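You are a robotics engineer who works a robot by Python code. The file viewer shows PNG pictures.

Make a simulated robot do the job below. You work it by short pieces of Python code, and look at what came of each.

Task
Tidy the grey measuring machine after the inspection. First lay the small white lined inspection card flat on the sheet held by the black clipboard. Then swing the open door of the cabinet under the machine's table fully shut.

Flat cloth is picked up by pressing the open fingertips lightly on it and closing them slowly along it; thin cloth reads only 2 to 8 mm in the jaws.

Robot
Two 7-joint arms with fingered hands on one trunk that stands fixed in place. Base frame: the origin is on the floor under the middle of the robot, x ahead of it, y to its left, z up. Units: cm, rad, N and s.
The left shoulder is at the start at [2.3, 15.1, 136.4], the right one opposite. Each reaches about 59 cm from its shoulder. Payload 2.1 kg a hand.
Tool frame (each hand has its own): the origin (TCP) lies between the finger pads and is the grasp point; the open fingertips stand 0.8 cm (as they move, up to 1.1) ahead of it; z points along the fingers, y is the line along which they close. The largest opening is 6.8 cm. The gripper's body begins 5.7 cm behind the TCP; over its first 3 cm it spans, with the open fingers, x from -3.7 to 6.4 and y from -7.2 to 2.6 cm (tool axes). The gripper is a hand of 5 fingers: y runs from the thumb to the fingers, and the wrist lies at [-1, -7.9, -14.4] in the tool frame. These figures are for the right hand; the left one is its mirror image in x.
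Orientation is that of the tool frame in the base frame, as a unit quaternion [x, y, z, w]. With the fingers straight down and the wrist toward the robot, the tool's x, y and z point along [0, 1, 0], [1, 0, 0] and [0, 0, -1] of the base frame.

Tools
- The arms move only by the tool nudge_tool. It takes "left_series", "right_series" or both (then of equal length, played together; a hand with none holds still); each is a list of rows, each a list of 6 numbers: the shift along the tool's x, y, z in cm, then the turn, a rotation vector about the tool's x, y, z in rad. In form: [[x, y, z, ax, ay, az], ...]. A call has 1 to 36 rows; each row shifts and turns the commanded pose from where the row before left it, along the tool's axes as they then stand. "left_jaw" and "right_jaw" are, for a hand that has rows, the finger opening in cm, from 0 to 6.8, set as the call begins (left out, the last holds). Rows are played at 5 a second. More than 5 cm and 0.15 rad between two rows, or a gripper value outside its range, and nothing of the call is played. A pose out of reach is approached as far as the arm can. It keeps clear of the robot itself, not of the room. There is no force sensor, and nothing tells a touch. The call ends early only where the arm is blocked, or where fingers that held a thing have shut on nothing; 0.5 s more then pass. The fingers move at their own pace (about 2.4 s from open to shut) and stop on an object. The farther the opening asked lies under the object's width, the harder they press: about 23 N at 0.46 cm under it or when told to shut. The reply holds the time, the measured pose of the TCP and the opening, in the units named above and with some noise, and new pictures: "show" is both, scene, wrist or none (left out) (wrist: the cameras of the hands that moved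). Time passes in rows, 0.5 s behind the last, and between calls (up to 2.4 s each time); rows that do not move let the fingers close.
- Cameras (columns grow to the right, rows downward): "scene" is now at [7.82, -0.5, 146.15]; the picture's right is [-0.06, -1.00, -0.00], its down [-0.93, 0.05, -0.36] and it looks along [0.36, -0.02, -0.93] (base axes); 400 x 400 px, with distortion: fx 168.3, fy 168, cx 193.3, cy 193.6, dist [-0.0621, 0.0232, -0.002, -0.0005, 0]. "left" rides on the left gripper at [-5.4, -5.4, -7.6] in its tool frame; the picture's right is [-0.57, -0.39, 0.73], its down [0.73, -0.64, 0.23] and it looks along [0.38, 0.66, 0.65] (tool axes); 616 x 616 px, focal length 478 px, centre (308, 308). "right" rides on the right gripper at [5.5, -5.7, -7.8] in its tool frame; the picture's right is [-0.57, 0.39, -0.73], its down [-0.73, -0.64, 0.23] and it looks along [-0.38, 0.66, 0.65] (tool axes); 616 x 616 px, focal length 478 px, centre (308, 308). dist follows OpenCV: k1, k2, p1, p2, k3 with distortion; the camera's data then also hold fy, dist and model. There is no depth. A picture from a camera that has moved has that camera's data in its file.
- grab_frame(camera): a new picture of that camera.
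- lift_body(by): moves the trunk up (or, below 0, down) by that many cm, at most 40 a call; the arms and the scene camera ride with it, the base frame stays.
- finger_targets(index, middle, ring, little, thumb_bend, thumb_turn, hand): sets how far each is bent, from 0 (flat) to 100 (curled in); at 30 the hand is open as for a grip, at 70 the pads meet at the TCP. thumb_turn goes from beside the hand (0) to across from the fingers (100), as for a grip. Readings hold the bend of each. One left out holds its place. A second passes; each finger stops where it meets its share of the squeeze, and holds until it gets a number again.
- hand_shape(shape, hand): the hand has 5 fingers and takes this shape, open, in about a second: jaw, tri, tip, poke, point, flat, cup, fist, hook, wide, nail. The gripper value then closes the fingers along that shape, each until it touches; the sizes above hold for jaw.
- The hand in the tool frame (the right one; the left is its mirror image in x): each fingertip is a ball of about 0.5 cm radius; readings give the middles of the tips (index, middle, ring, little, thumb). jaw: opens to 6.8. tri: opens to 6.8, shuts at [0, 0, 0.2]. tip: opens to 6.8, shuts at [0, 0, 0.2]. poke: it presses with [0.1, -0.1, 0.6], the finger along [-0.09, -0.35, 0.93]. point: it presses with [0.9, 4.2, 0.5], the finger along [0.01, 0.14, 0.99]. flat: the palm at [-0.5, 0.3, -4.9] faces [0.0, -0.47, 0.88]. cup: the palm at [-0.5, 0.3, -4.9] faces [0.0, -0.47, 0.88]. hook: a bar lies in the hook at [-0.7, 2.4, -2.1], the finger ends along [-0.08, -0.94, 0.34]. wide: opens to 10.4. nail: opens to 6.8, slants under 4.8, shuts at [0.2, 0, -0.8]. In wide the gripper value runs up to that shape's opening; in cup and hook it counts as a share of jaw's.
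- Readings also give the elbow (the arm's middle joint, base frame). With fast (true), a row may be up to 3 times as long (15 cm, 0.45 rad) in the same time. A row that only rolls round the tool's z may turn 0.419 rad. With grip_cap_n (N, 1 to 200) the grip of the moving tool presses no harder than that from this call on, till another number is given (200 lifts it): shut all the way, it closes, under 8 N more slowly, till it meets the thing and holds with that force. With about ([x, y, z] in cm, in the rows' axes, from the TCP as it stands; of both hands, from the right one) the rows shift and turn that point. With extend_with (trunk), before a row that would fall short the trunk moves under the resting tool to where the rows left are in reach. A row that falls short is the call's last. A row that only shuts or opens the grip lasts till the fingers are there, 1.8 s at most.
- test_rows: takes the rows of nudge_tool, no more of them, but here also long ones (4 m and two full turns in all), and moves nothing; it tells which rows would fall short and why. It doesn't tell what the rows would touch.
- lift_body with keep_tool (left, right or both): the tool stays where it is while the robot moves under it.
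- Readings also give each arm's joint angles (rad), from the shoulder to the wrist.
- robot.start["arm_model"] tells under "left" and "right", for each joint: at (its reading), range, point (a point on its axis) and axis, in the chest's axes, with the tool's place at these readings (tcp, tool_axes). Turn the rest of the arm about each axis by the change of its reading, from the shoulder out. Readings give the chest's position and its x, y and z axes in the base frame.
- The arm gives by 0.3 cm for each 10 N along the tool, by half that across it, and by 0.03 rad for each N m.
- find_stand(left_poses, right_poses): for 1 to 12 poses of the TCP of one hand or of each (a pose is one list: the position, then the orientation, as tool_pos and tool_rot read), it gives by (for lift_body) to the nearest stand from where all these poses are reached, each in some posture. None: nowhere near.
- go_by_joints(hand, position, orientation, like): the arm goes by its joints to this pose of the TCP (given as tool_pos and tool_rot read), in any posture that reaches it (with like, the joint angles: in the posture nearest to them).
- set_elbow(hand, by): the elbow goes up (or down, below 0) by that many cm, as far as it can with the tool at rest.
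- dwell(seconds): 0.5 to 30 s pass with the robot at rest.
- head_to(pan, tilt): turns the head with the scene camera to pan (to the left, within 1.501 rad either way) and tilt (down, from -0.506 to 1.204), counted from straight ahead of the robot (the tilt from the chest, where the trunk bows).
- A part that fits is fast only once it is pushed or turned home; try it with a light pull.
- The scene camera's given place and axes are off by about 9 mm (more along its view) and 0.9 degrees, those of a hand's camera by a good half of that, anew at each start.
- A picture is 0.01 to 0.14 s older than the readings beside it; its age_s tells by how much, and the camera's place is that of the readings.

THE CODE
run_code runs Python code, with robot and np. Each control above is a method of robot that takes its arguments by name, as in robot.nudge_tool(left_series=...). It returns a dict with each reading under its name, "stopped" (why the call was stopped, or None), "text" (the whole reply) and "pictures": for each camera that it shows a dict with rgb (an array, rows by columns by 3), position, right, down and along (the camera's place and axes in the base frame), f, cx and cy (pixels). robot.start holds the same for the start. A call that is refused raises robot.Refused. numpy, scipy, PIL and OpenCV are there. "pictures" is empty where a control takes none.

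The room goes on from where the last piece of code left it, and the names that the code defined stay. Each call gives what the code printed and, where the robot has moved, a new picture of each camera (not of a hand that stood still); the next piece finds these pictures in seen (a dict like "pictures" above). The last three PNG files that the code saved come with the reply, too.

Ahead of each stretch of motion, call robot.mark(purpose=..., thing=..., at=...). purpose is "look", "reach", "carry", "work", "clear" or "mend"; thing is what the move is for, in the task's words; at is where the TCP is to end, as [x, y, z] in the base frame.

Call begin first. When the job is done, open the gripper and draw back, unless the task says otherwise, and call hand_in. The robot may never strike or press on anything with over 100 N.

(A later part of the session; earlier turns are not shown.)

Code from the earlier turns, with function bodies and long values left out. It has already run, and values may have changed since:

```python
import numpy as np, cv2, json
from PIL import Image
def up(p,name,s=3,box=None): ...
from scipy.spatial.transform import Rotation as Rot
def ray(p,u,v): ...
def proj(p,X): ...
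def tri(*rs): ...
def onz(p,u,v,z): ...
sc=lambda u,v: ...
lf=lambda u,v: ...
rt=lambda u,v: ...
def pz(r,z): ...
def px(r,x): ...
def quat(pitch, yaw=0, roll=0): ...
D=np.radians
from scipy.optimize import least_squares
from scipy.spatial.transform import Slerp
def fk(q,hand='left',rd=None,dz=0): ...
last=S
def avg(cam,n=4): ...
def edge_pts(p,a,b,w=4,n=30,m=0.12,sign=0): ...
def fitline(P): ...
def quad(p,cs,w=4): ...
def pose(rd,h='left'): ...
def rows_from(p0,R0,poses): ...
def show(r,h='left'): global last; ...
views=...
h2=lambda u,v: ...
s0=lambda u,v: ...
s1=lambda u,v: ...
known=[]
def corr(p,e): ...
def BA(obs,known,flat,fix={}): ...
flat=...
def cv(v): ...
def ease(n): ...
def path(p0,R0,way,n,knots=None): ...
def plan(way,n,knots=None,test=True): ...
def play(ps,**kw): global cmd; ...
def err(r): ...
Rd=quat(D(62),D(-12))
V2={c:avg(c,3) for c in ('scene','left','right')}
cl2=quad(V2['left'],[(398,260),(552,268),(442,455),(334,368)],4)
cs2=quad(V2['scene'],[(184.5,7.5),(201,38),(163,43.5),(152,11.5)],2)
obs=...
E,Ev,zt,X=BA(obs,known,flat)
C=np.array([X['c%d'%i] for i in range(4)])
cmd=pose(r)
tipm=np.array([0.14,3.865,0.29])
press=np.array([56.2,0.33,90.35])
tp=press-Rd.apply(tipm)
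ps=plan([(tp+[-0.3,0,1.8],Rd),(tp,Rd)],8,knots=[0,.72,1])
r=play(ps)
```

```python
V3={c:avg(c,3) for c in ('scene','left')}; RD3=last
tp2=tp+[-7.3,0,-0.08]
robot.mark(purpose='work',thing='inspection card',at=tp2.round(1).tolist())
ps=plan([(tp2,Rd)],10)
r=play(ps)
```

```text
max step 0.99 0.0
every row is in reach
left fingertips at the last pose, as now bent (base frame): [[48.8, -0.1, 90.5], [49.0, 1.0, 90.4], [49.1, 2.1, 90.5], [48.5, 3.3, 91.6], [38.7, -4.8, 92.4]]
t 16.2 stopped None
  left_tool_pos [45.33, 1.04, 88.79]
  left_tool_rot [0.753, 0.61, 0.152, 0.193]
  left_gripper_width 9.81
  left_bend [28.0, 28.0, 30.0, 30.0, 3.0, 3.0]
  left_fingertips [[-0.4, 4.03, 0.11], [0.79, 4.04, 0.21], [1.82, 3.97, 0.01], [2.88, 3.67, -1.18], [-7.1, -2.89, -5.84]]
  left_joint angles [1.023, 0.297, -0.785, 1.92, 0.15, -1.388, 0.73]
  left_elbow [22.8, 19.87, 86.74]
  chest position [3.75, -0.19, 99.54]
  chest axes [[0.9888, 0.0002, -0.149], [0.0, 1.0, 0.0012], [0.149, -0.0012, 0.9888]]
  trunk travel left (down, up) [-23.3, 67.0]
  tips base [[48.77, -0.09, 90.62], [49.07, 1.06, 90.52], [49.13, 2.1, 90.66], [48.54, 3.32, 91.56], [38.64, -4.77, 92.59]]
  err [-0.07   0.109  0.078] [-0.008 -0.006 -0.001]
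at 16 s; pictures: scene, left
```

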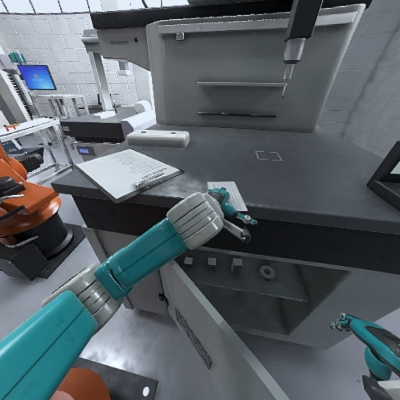

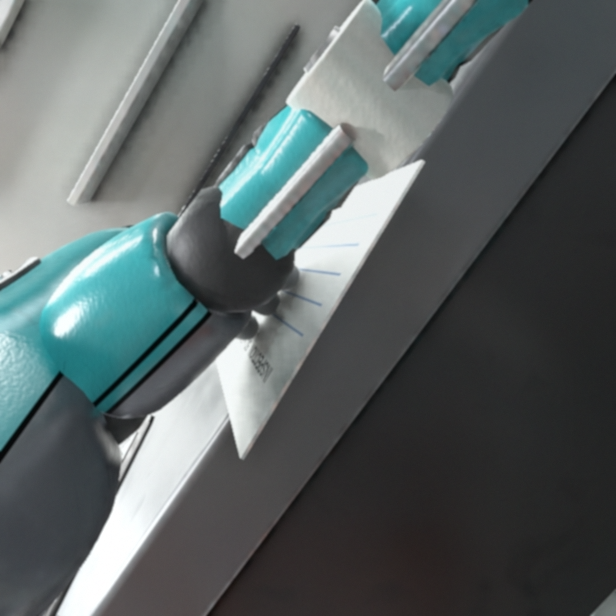

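```python
V4={c:avg(c,3) for c in ('scene','left')}; RD4=last
views.update({'l3':('left',V3['left'])})
obs+=[('c1','l3',np.array([425.,160.])),('c2','l3',np.array([238.5,464.]))]
E,Ev,zt,X=BA(obs,known,flat)
cl=lambda p:corr(p,E[1]); cs=lambda p:corr(p,E[0])
print([X['c%d'%i] for i in range(4)])
zc=X['c1'][2]
print('now',onz(cl(V4['left']),422.5,159.5,zc),onz(cl(V4['left']),240.5,458.5,zc))
def plane(p,a,b):
    o,d1=ray(p,*a);_,d2=ray(p,*b);n=np.cross(d1,d2);n/=np.linalg.norm(n);return n,n@o
# lower edge of the slab's front face, from several views
pl=[]
for p,a,b in [(cv('l0'),(615,122),(360,395)),(cv('l2'),(615,516),(524,615)),(cv('l3'),(615,457),(475,615)),(cl(V4['left']),(615,75),(207,615)),(cv('l1'),(390,177),(215,408))]:
    P=edge_pts(p,a,b,4);l=fitline(P);f=lambda q:q-l[:2]*(l@np.r_[q,1]);pl.append(plane(p,f(P[0]),f(P[-1])))
A=np.array([n[[0,2]] for n,d in pl]);b=np.array([d for n,d in pl]);s=np.linalg.lstsq(A,b,rcond=None)[0];print('slab lower edge x,z',s,A@s-b)
up(V4['scene'],'s.png',6,(50,120,280,270));up(V4['left'],'l.png',3,(150,120,480,520))
```

```text
cost 25.156704927462002 268 zt 90.14003504101103 +- 0.13609762604431355
[[-0.066  0.604 -0.153  0.012  0.013 -0.001]
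 [-0.188  0.354 -1.581 -0.002  0.005 -0.004]
 [-0.508 -0.089  0.585 -0.001  0.    -0.002]]
[array([64.695, -1.856, 90.192]), array([52.039, -4.581, 90.192]), array([50.408,  2.915, 90.186]), array([62.991,  5.675, 90.191])]
now [44.907 -4.427 90.192] [43.17   2.895 90.192]
slab lower edge x,z [47.205 86.508] [-0.019 -0.04   0.061 -0.016  0.013]
at 16 s; pictures: s.png, l.png
```

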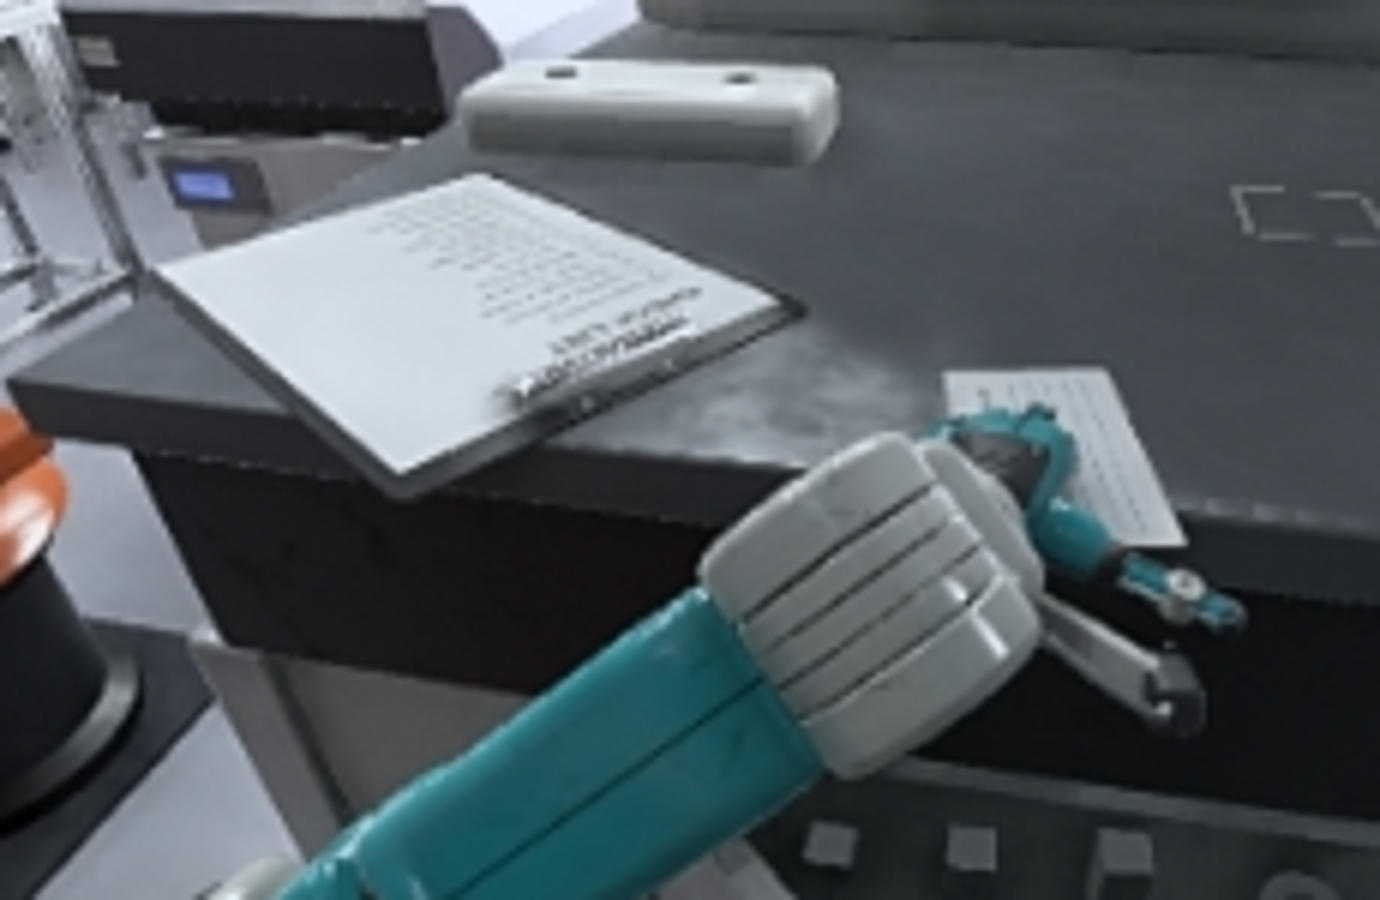

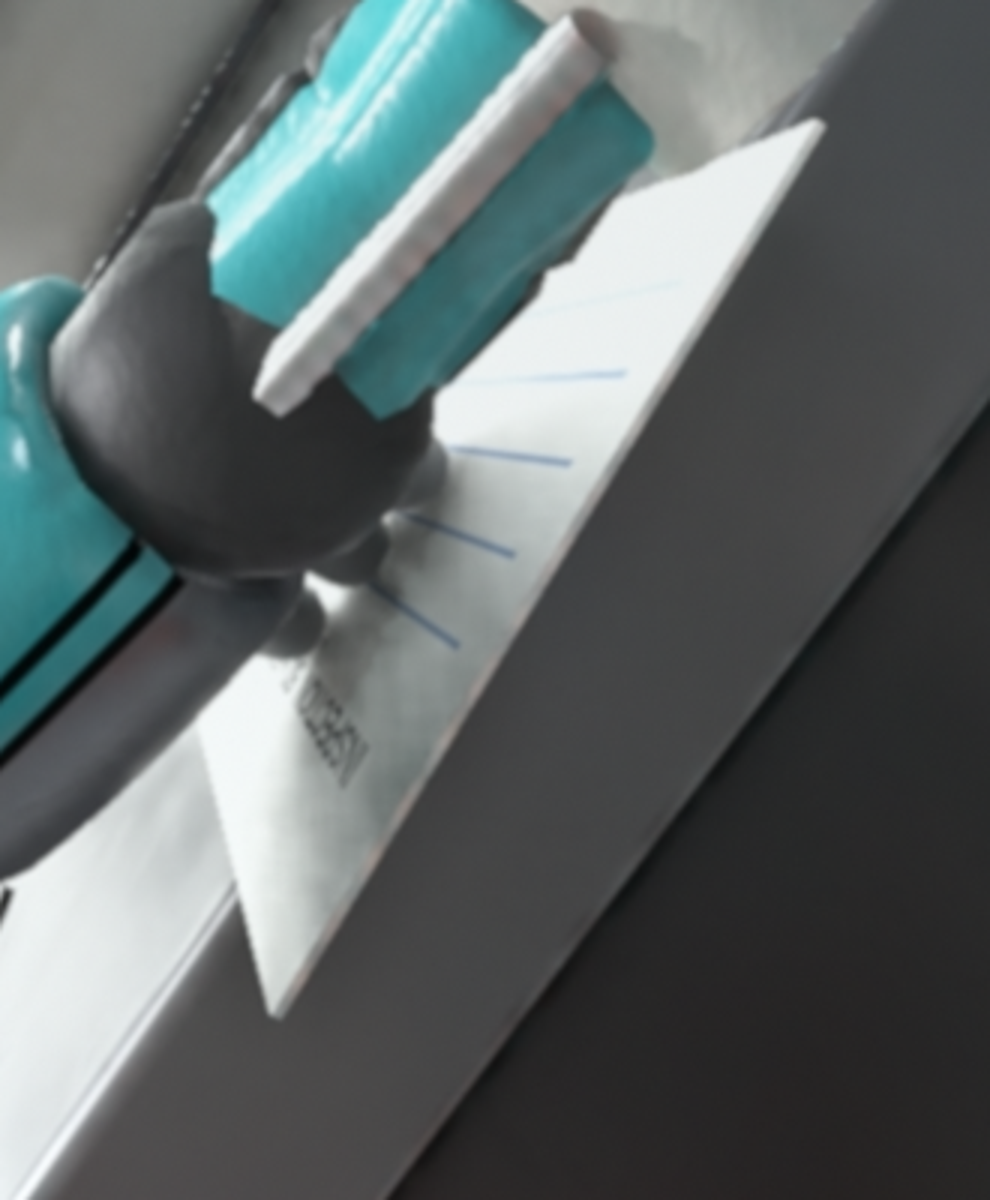

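```python
Rp=quat(D(4),D(-15)); pp=np.array([45.35,-0.3,90.35])
robot.mark(purpose='reach',thing='inspection card',at=pp.tolist())
ps=plan([(cmd[0]+[-0.1,0,0.9],quat(D(58),D(-12))),([44.9,0.2,90.2],quat(D(30),D(-13.5))),(pp,Rp)],13,knots=[0,.1,.55,1])
r=play(ps,left_jaw=6.8)
```

```text
max step 0.49 0.122
every row is in reach
left fingertips at the last pose, as now bent (base frame): [[45.5, -0.7, 94.3], [45.9, 0.4, 94.4], [46.0, 1.5, 94.2], [45.0, 2.9, 94.1], [37.7, -5.5, 87.8]]
t 19.1 stopped None
  left_tool_pos [45.2, -0.3, 90.25]
  left_tool_rot [0.583, 0.445, 0.414, 0.54]
  left_gripper_width 6.38
  left_bend [30.0, 30.0, 30.0, 31.0, 34.0, 98.0]
  left_fingertips [[-0.39, 3.87, 0.17], [0.7, 3.86, 0.11], [1.82, 3.97, 0.01], [2.82, 3.69, -1.19], [0.0, -3.84, 0.16]]
  left_joint angles [0.592, 0.241, -0.777, 1.689, -1.745, -0.59, 2.0]
  left_elbow [16.17, 18.71, 80.57]
  chest position [3.68, -0.12, 99.51]
  chest axes [[0.9887, 0.0002, -0.1497], [0.0, 1.0, 0.0011], [0.1497, -0.0011, 0.9887]]
  trunk travel left (down, up) [-23.3, 67.0]
  tips base [[45.54, -0.8, 94.1], [45.77, 0.26, 94.09], [45.97, 1.37, 94.21], [45.06, 2.65, 94.02], [45.08, -0.26, 86.41]]
  err [-0.15  0.   -0.1 ] [ 0.003  0.004 -0.003]
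at 19 s; pictures: scene, left
```

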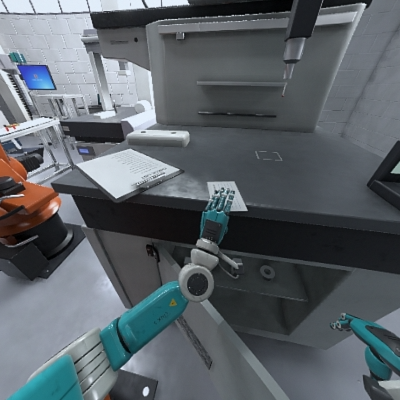

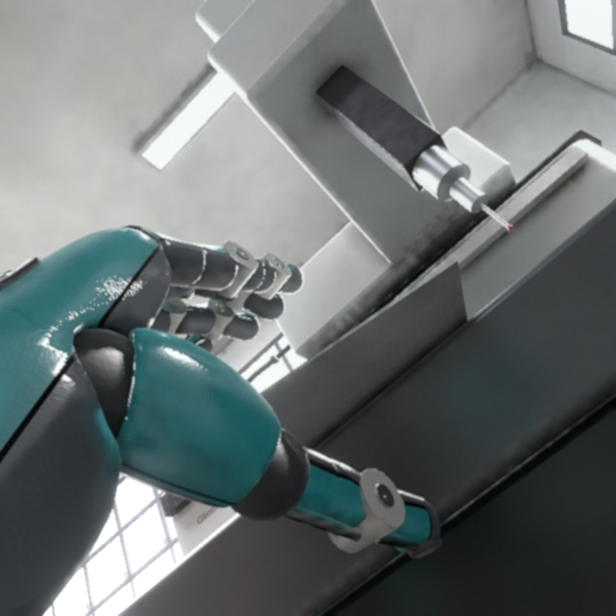

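```python
V5={c:avg(c,3) for c in ('scene','left')}; RD5=last
p=cl(V5['left'])
print(tri(ray(p,458,263),ray(cl(V4['left']),422.5,159.5)))
print([onz(p,*q,90.12) for q in [(458,263),(468,321),(268,388),(312,447),(615,197)]])
im=np.clip((V5['left']['rgb']/255)**.7*255,0,255).astype(np.uint8);im=cv2.resize(im,None,fx=2,fy=2,interpolation=cv2.INTER_CUBIC)
tpn,Rn=pose(last)
for Xk in [tpn,tpn+Rn.apply([0,0,.2])]+list(Rn.apply(last['left_fingertips'])+tpn):
    q=proj(p,Xk)[0]*2+1;cv2.circle(im,(int(q[0]),int(q[1])),5,(255,0,0),-1)
Image.fromarray(im).save('l.png')
up(V5['scene'],'s.png',8,(170,160,280,270))
```

```text
(array([44.85 , -4.39 , 90.208]), array([0.026, 0.026]))
[array([44.711, -4.347, 90.12 ]), array([47.379, -3.75 , 90.12 ]), array([43.477,  0.691, 90.12 ]), array([47.268,  1.983, 90.12 ]), array([47.233, -8.496, 90.12 ])]
at 19 s; pictures: l.png, s.png
```

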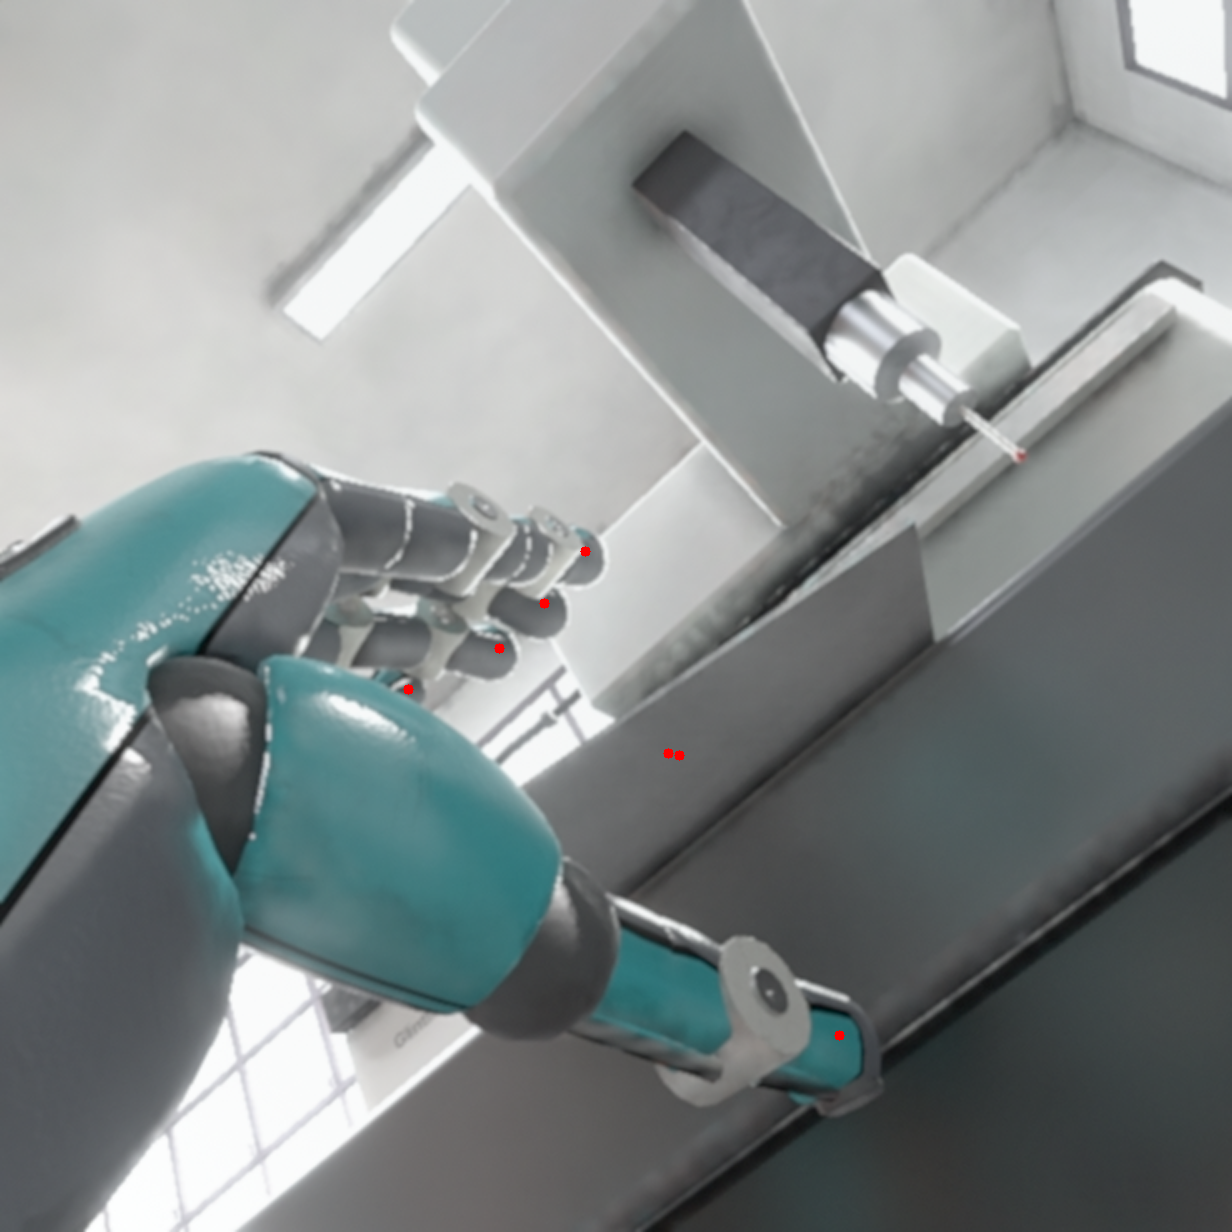

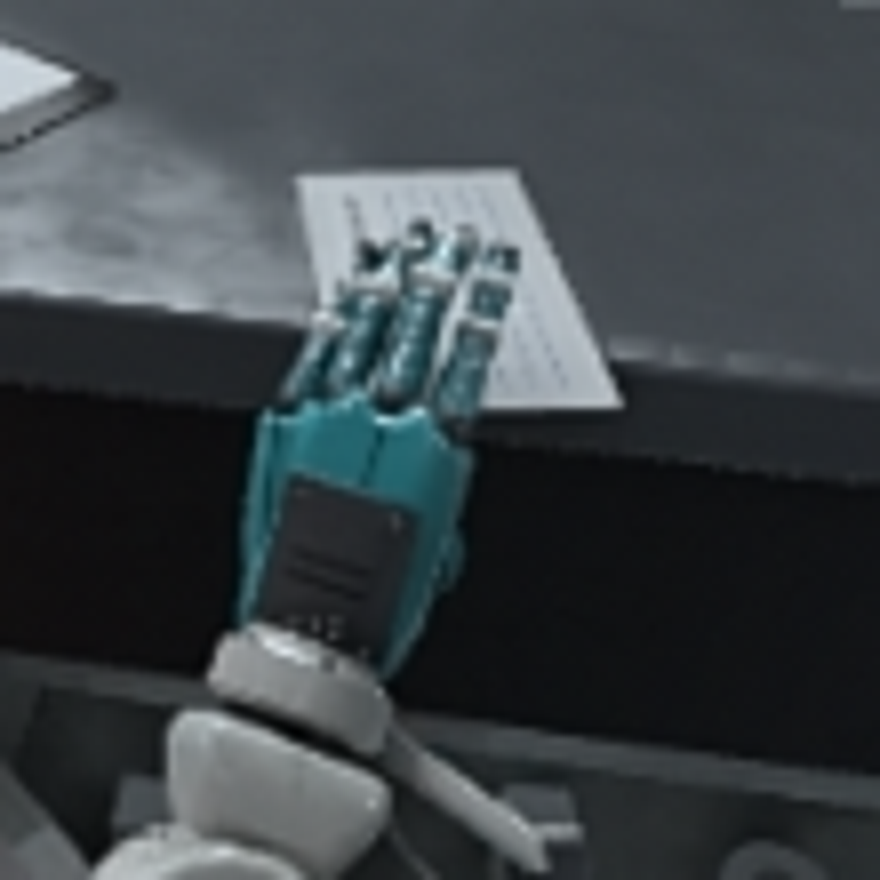

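```python
ps=plan([(pp+[0.2,0,0.12],Rp)],4,test=False);ps+= [ps[-1]]*8
r=play(ps,left_jaw=0,grip_cap_n=12)
```

```text
max step 0.07 0.0
t 23.9 stopped None
  left_tool_pos [45.38, -0.2, 90.37]
  left_tool_rot [0.582, 0.444, 0.416, 0.54]
  left_gripper_width 0.0
  left_bend [70.0, 71.0, 71.0, 72.0, 70.0, 100.0]
  left_fingertips [[-0.53, 0.15, 0.28], [0.79, 0.24, 0.13], [1.64, 0.07, 0.18], [2.67, -0.1, -0.83], [-0.08, -0.57, 0.13]]
  left_joint angles [0.602, 0.237, -0.775, 1.679, -1.742, -0.586, 2.0]
  left_elbow [16.45, 18.55, 80.63]
  chest position [3.66, 0.01, 99.45]
  chest axes [[0.9889, 0.0002, -0.1488], [0.0, 1.0, 0.001], [0.1488, -0.0009, 0.9889]]
  trunk travel left (down, up) [-23.3, 67.0]
  tips base [[45.52, -0.79, 90.5], [45.73, 0.52, 90.6], [45.98, 1.34, 90.43], [45.27, 2.6, 90.34], [45.45, -0.3, 89.79]]
  err [-0.17  0.1  -0.1 ] [ 0.005  0.    -0.001]
at 24 s; pictures: scene, left
```

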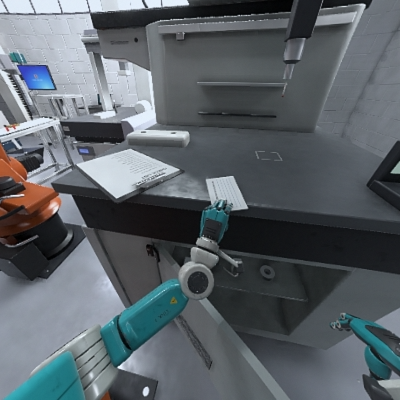

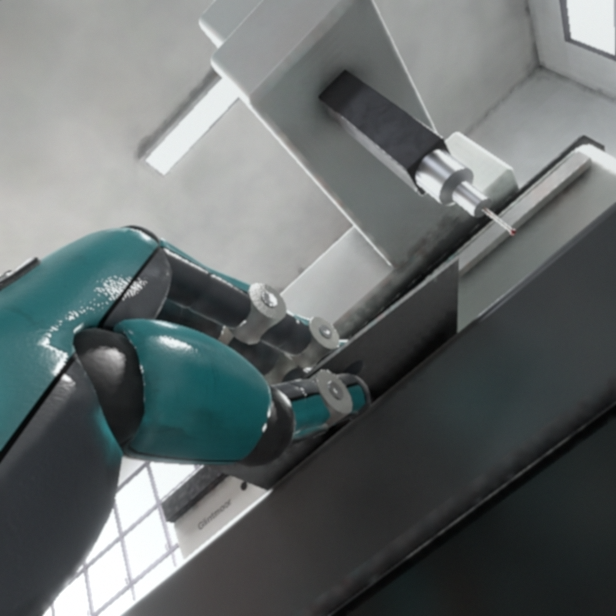

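```python
V6={c:avg(c,2) for c in ('scene','left')}; RD6=last
robot.mark(purpose='carry',thing='inspection card',at=[57.5,30.5,96])
ps=plan([(cmd[0]+[0,0.3,2.5],quat(D(6),D(-14.5))),([47.5,8,97.5],quat(D(15),D(-6)))],8)
r=play(ps)
V7={c:avg(c,3) for c in ('scene','left')}; RD7=last
up(V7['scene'],'s.png',6,(50,110,280,260));up(V7['left'],'l.png',2)
```

```text
max step 2.15 0.047
every row is in reach
left fingertips at the last pose, as now bent (base frame): [[47.7, 7.6, 97.6], [47.7, 8.9, 97.6], [47.7, 9.8, 97.6], [46.9, 10.9, 97.6], [47.4, 8.0, 96.9]]
t 26.0 stopped None
  left_tool_pos [47.24, 8.3, 97.38]
  left_tool_rot [0.591, 0.53, 0.407, 0.452]
  left_gripper_width 0.0
  left_bend [70.0, 71.0, 72.0, 73.0, 70.0, 100.0]
  left_fingertips [[-0.53, 0.15, 0.28], [0.67, 0.16, 0.17], [1.72, -0.03, -0.07], [2.71, -0.24, -0.79], [-0.07, -0.52, 0.23]]
  left_joint angles [0.754, 0.463, -0.595, 2.014, -0.639, -0.714, 1.103]
  left_elbow [18.65, 23.54, 83.82]
  chest position [3.64, -0.01, 99.34]
  chest axes [[0.9887, 0.0001, -0.1497], [0.0, 1.0, 0.0007], [0.1497, -0.0007, 0.9887]]
  trunk travel left (down, up) [-23.3, 67.0]
  tips base [[47.49, 7.74, 97.45], [47.52, 8.94, 97.49], [47.35, 10.02, 97.37], [46.71, 11.08, 97.36], [47.32, 8.22, 96.82]]
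  err [-0.26  0.3  -0.12] [ 0.002  0.001 -0.003]
at 26 s; pictures: scene, left, s.png, l.png
```

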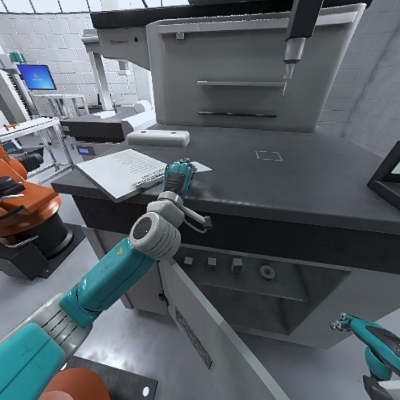

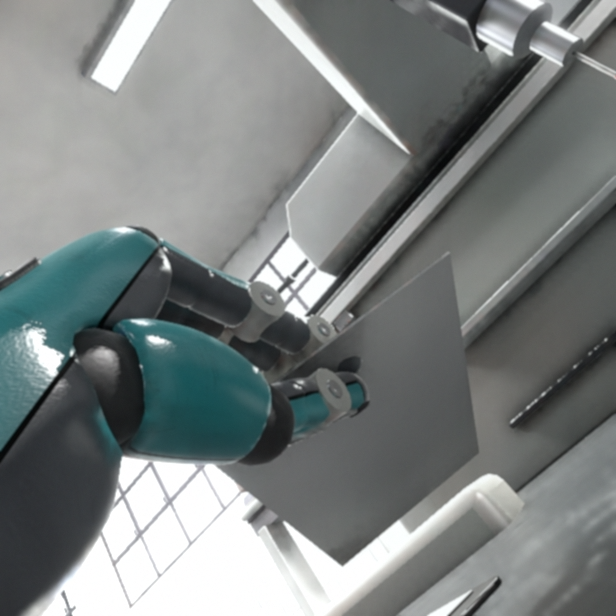

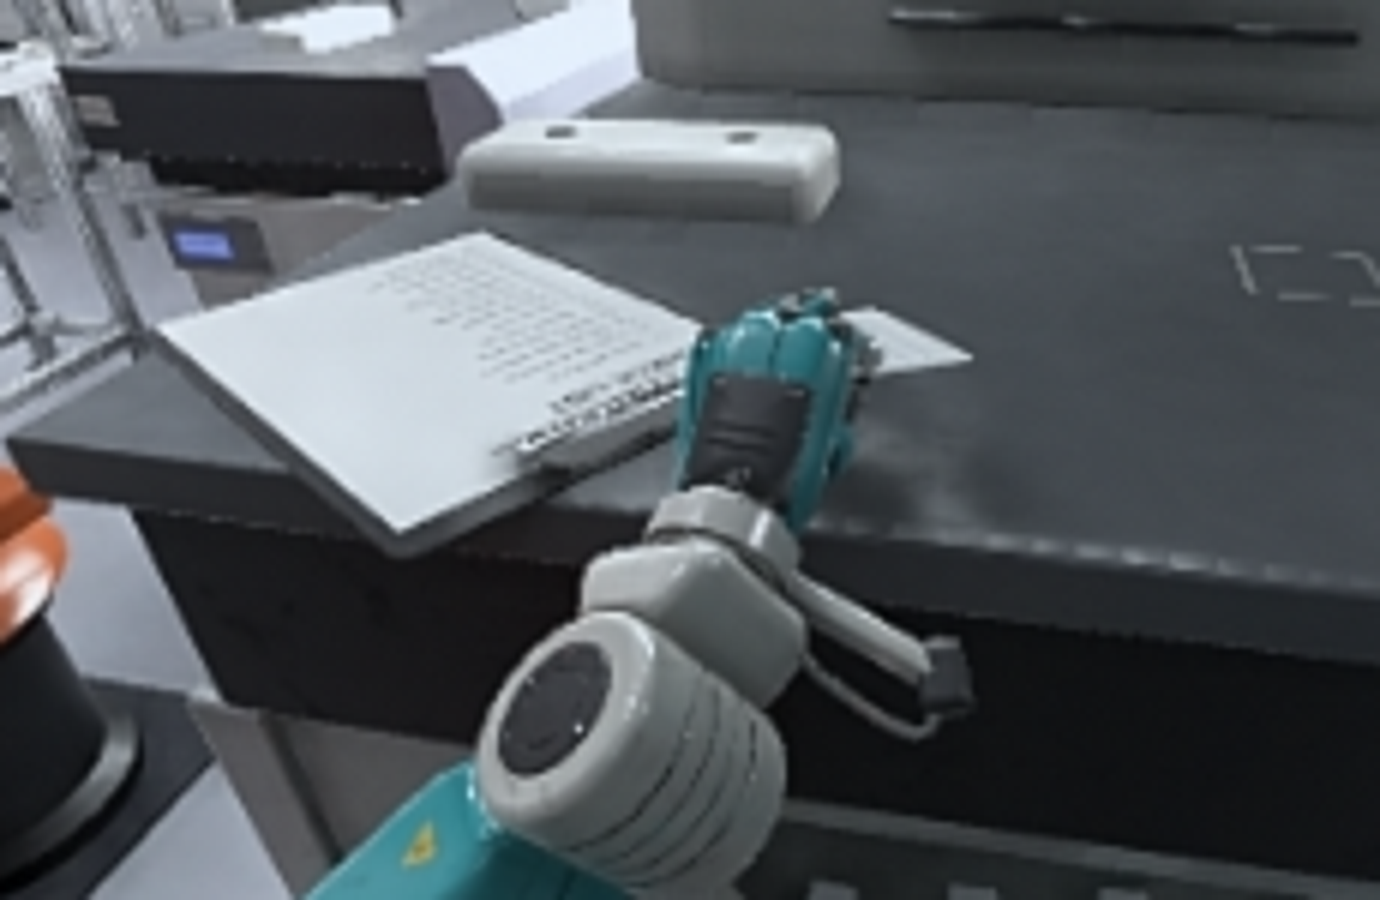

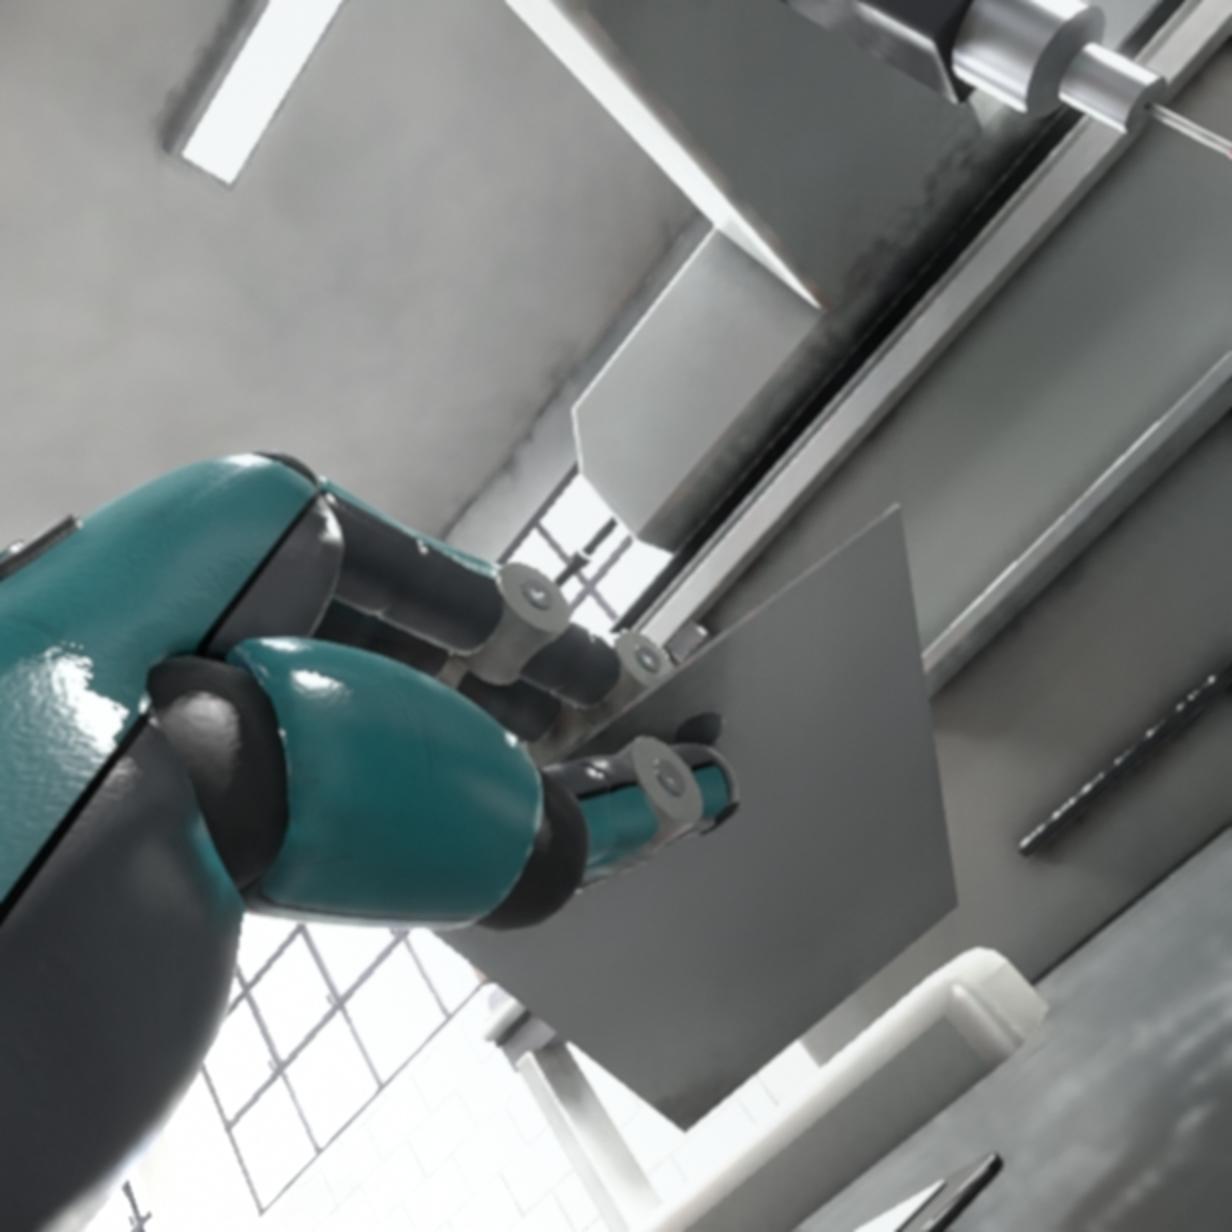

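```python
CL,CW=12.8,7.65
CM=np.array([[CL/2,-CW/2,0],[-CL/2,-CW/2,0],[-CL/2,CW/2,0],[CL/2,CW/2,0]])
def fitcard(pts,lines,c0,R0,extra=None):
    def f(x):
        C=(Rot.from_rotvec(x[3:])*R0).apply(CM)+x[:3];r=[]
        for p,i,q,s in pts: r+=list((proj(p,C[i])[0]-q)/s)
        for p,i,j,q,s in lines:
            a,b=proj(p,C[[i,j]]);d=(b-a)/np.linalg.norm(b-a);w=np.array(q)-a;r.append((d[0]*w[1]-d[1]*w[0])/s)
        if extra: r+=list(extra(C))
        return r
    s=least_squares(f,np.r_[c0,0,0,0]);print('res',s.fun.round(1))
    return s.x[:3],Rot.from_rotvec(s.x[3:])*R0
pL=cl(V7['left']);pS=cs(V7['scene'])
cc,Rc=fitcard([(pL,1,h2(900,506),1),(pL,0,h2(957,905),1),(pL,3,h2(686,1130),1),(pS,1,np.array([50+972/6-.5,110+357/6-.5]),1.5),(pS,0,np.array([50+872/6-.5,110+308/6-.5]),1.5)],
  [(pL,3,2,h2(440,935),1),(pL,1,2,h2(600,732),1)],[52,10,96],Rot.from_euler('z',.4))
tpn,Rn=pose(last)
print(Rc.apply(CM)+cc,np.degrees(Rc.as_euler('ZYX')))
c_t=Rn.inv().apply(cc-tpn);R_t=Rn.inv()*Rc;print('in tool',c_t,R_t.as_matrix());print('TCP in card',Rc.inv().apply(tpn-cc))
SH=np.array([X['sh%d'%i] for i in range(4)]);print(SH)
print('sheet by scene now',[onz(pS,50+a/6-.5,110+b/6-.5,90.5) for a,b in [(400,533),(482,232),(155,330)]])
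print('sh1',tri(ray(pL,*h2(945,1180)),ray(cv('l0'),*h2(643,494)),ray(cv('l2'),246.5,498.5)))
su=(SH[3]-SH[0]+SH[2]-SH[1]);su[2]=0;su/=np.linalg.norm(su);sv=np.array([su[1],-su[0],0]);print(np.degrees(np.arctan2(su[1],su[0])))
uv=lambda P:np.stack([(np.atleast_2d(P)-SH[0])@su,(np.atleast_2d(P)-SH[0])@sv,np.atleast_2d(P)[:,2]-90.5],1)
for z in (91,92): print('clip',uv([onz(cv('l0'),*h2(*q),z) for q in [(618,592),(627,775),(645,762),(668,735),(655,600)]]).round(1).tolist())
up(V2['left'],'l.png',6,(80,470,290,616));up(V7['scene'],'s.png',14,(110,160,180,205))
```

```text
res [ 0.   0.3  0.3 -0.6 -0.3  0.4  0.2  0.3 -0.1  0.2 -0.1 -0.2]
[[59.076  9.734 94.602]
 [48.064  4.016 97.745]
 [44.519 10.795 97.656]
 [55.531 16.512 94.513]] [27.438 14.215 -0.688]
in tool [ 2.438 -0.088  4.499] [[ 0.536  0.831  0.148]
 [-0.028 -0.157  0.987]
 [ 0.844 -0.533 -0.061]]
TCP in card [-5.106  0.357  0.001]
[[43.207 25.877 90.51 ]
 [61.138 14.953 90.547]
 [76.233 40.105 90.546]
 [58.209 50.748 90.539]]
sheet by scene now [array([43.17 , 25.576, 90.5  ]), array([76.758, 40.211, 90.5  ]), array([58.132, 50.342, 90.5  ])]
sh1 (array([61.315, 15.01 , 90.454]), array([0.046, 0.107, 0.08 ]))
58.96665936558241
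clip [[1.7, 15.8, 0.5], [1.6, 5.7, 0.5], [0.3, 6.1, 0.5], [-1.3, 7.2, 0.5], [-1.0, 14.4, 0.5]]
clip [[0.7, 15.1, 1.5], [0.6, 5.4, 1.5], [-0.7, 5.8, 1.5], [-2.3, 6.8, 1.5], [-1.9, 13.8, 1.5]]
at 26 s; pictures: l.png, s.png
```

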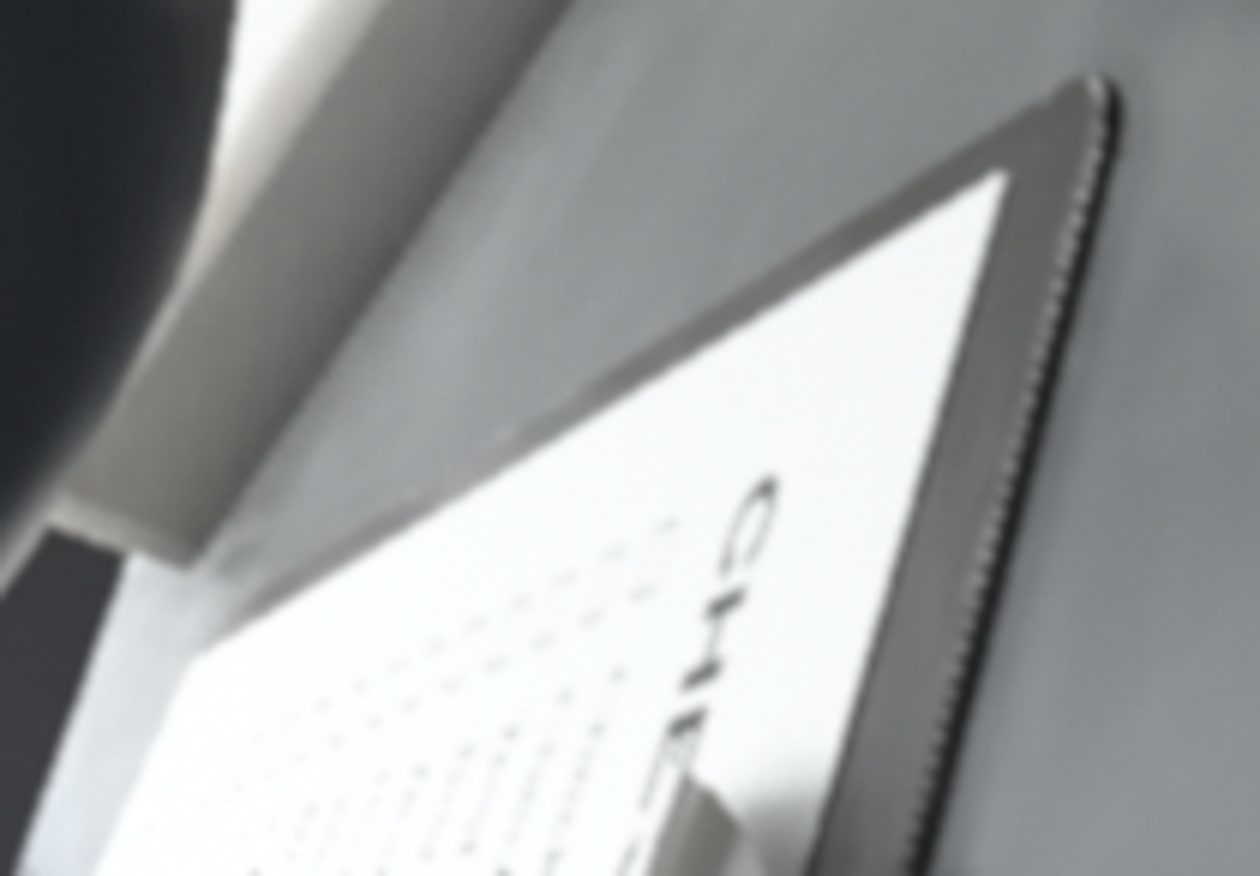

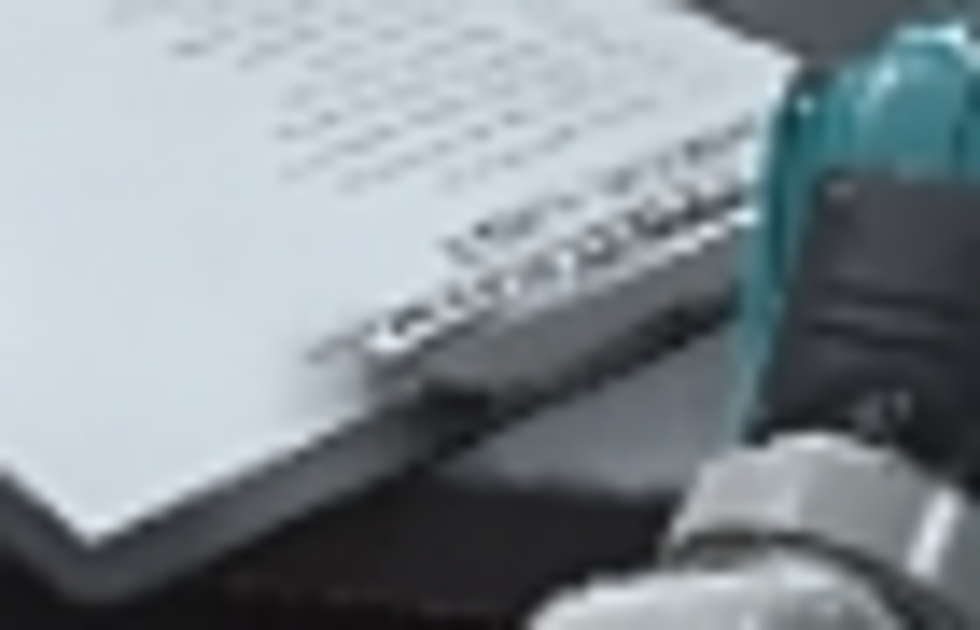

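```python
ZS=90.5
def fromuv(u,v,h): P=SH[0]+u*su+v*sv;P[2]=ZS+h;return P
psi=D(56);th=D(36)
F=fromuv(23.0,10.2,0.08)
RcA=Rot.from_euler('ZYX',[psi,th,0]);ccA=F-RcA.apply([CL/2,0,0])
RA=RcA*R_t.inv();pA=ccA-RA.apply(c_t)
print(pA,RA.apply([0,0,1]),RA.apply([1,0,0]))
BODY={'cam':([-5.8,-6.1,-8.3],1.7),'cable':([-5,-7.5,-10.5],.5),'thumbbase':([-.3,-2.2,-5.5],1.4),'wrist':([1,-7.9,-14.4],5.5),'w2':([1,-5.2,-11],3.5)}
def rep(ps,card=True):
    for p,R in ps:
        s=' tcp %s'%p.round(1)
        for k,(c,rad) in BODY.items():
            P=p+R.apply(c);q=uv(P)[0];s+=' |%s x%.0f u%.0f v%.0f h%.1f'%(k,P[0],q[0],q[1],q[2]-rad)
        if card: s+=' card h %.1f'%((p+R.apply(c_t+R_t.apply(CM)))[:,2].min()-ZS)
        print(s)
mid=Slerp([0,1],Rot.concatenate([cmd[1],RA]))
psA=plan([([51.5,21,100.2],mid(.5)),(pA+[-.9,-1.6,1.6],mid(.93)),(pA,RA)],14,knots=[0,.47,.89,1])
rep(psA)
```

```text
[58.304 32.81  97.344] [ 0.804  0.238 -0.545] [-0.398  0.896 -0.195]
max step 2.94 0.066
every row is in reach
left fingertips at the last pose, as now bent (base frame): [[58.7, 32.6, 97.5], [58.2, 33.7, 97.3], [57.5, 34.4, 97.1], [56.4, 35.1, 97.1], [58.2, 32.7, 96.9]]
 tcp [47.7  8.8 97.8] |cam x38 u-22 v6 h2.0 |cable x35 u-22 v4 h2.4 |thumbbase x42 u-15 v7 h5.2 |wrist x32 u-18 v-2 h-2.0 |w2 x36 u-17 v1 h1.7 card h 4.3
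 tcp [48.  10.3 98.3] |cam x38 u-21 v6 h2.7 |cable x35 u-21 v4 h3.1 |thumbbase x42 u-14 v7 h5.8 |wrist x32 u-17 v-3 h-1.3 |w2 x36 u-16 v1 h2.3 card h 4.5
 tcp [48.4 12.1 98.8] |cam x39 u-19 v6 h3.5 |cable x36 u-20 v3 h4.0 |thumbbase x43 u-12 v7 h6.5 |wrist x32 u-16 v-3 h-0.5 |w2 x36 u-14 v1 h3.1 card h 4.8
 tcp [49.1 14.3 99.4] |cam x39 u-17 v6 h4.4 |cable x37 u-18 v3 h5.0 |thumbbase x43 u-10 v6 h7.2 |wrist x33 u-15 v-3 h0.5 |w2 x37 u-12 v0 h3.9 card h 5.0
 tcp [49.9 16.7 99.8] |cam x40 u-15 v6 h5.3 |cable x38 u-16 v3 h5.9 |thumbbase x44 u-8 v6 h7.8 |wrist x34 u-13 v-3 h1.4 |w2 x38 u-11 v-0 h4.7 card h 5.0
 tcp [ 50.8  19.2 100.1] |cam x42 u-13 v6 h6.1 |cable x39 u-14 v3 h6.7 |thumbbase x45 u-6 v5 h8.3 |wrist x34 u-11 v-4 h2.2 |w2 x39 u-8 v-0 h5.4 card h 4.9
 tcp [ 51.8  21.8 100.2] |cam x43 u-10 v6 h6.6 |cable x40 u-11 v3 h7.3 |thumbbase x46 u-3 v5 h8.6 |wrist x36 u-9 v-3 h2.8 |w2 x40 u-6 v-0 h5.8 card h 4.6
 tcp [ 53.2  24.4 100.1] |cam x45 u-7 v6 h6.9 |cable x42 u-9 v4 h7.8 |thumbbase x47 u-0 v5 h8.7 |wrist x37 u-7 v-3 h3.2 |w2 x41 u-4 v-0 h6.1 card h 4.0
 tcp [54.7 26.9 99.8] |cam x47 u-5 v7 h7.2 |cable x44 u-6 v4 h8.1 |thumbbase x49 u2 v5 h8.7 |wrist x39 u-5 v-3 h3.6 |w2 x43 u-1 v0 h6.3 card h 3.4
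 tcp [56.  29.  99.5] |cam x48 u-2 v7 h7.2 |cable x46 u-4 v5 h8.2 |thumbbase x51 u5 v6 h8.5 |wrist x40 u-3 v-2 h3.8 |w2 x44 u1 v1 h6.4 card h 2.8
 tcp [57.1 30.6 99.1] |cam x50 u-0 v8 h7.2 |cable x47 u-2 v5 h8.2 |thumbbase x52 u7 v6 h8.3 |wrist x41 u-1 v-2 h3.8 |w2 x45 u2 v1 h6.3 card h 2.2
 tcp [57.7 31.7 98.6] |cam x50 u1 v8 h6.9 |cable x48 u-1 v6 h8.0 |thumbbase x52 u8 v6 h7.9 |wrist x42 u0 v-1 h3.6 |w2 x46 u4 v1 h6.0 card h 1.5
 tcp [58.1 32.4 97.8] |cam x51 u2 v8 h6.3 |cable x48 u-0 v6 h7.4 |thumbbase x53 u9 v6 h7.2 |wrist x43 u1 v-1 h3.0 |w2 x47 u4 v1 h5.3 card h 0.6
 tcp [58.3 32.8 97.3] |cam x51 u2 v8 h5.8 |cable x49 u0 v6 h6.9 |thumbbase x53 u9 v6 h6.7 |wrist x43 u1 v-1 h2.6 |w2 x47 u5 v1 h4.9 card h 0.1
at 26 s; pictures: scene
```

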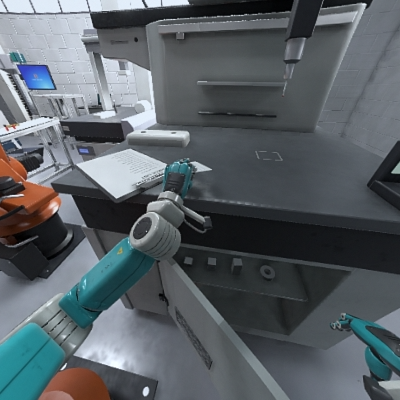

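```python
robot.mark(purpose='carry',thing='inspection card',at=pA.round(1).tolist())
r=play(psA)
V8={c:avg(c,3) for c in ('scene','left')}; RD8=last
up(V8['scene'],'s.png',7,(40,110,220,240));up(V8['left'],'l.png',2)
```

```text
t 29.7 stopped None
  left_tool_pos [58.11, 33.15, 97.26]
  left_tool_rot [0.441, 0.761, 0.345, 0.327]
  left_gripper_width 0.0
  left_bend [69.0, 71.0, 71.0, 73.0, 71.0, 100.0]
  left_fingertips [[-0.29, 0.29, 0.4], [0.7, 0.32, 0.17], [1.79, 0.09, -0.08], [2.73, -0.05, -0.77], [0.0, -0.38, 0.24]]
  left_joint angles [1.236, 0.588, -0.442, 1.028, -0.236, -0.555, 1.054]
  left_elbow [23.1, 26.57, 92.23]
  chest position [3.69, 0.04, 99.35]
  chest axes [[0.9887, 0.0, -0.15], [0.0, 1.0, 0.0002], [0.15, -0.0002, 0.9887]]
  trunk travel left (down, up) [-23.3, 67.0]
  tips base [[58.68, 33.09, 97.33], [58.11, 33.94, 97.29], [57.38, 34.77, 97.03], [56.39, 35.4, 97.11], [58.13, 33.07, 96.82]]
  err [-0.194  0.34  -0.084] [ 0.001  0.003 -0.002]
at 30 s; pictures: scene, left, s.png, l.png
```

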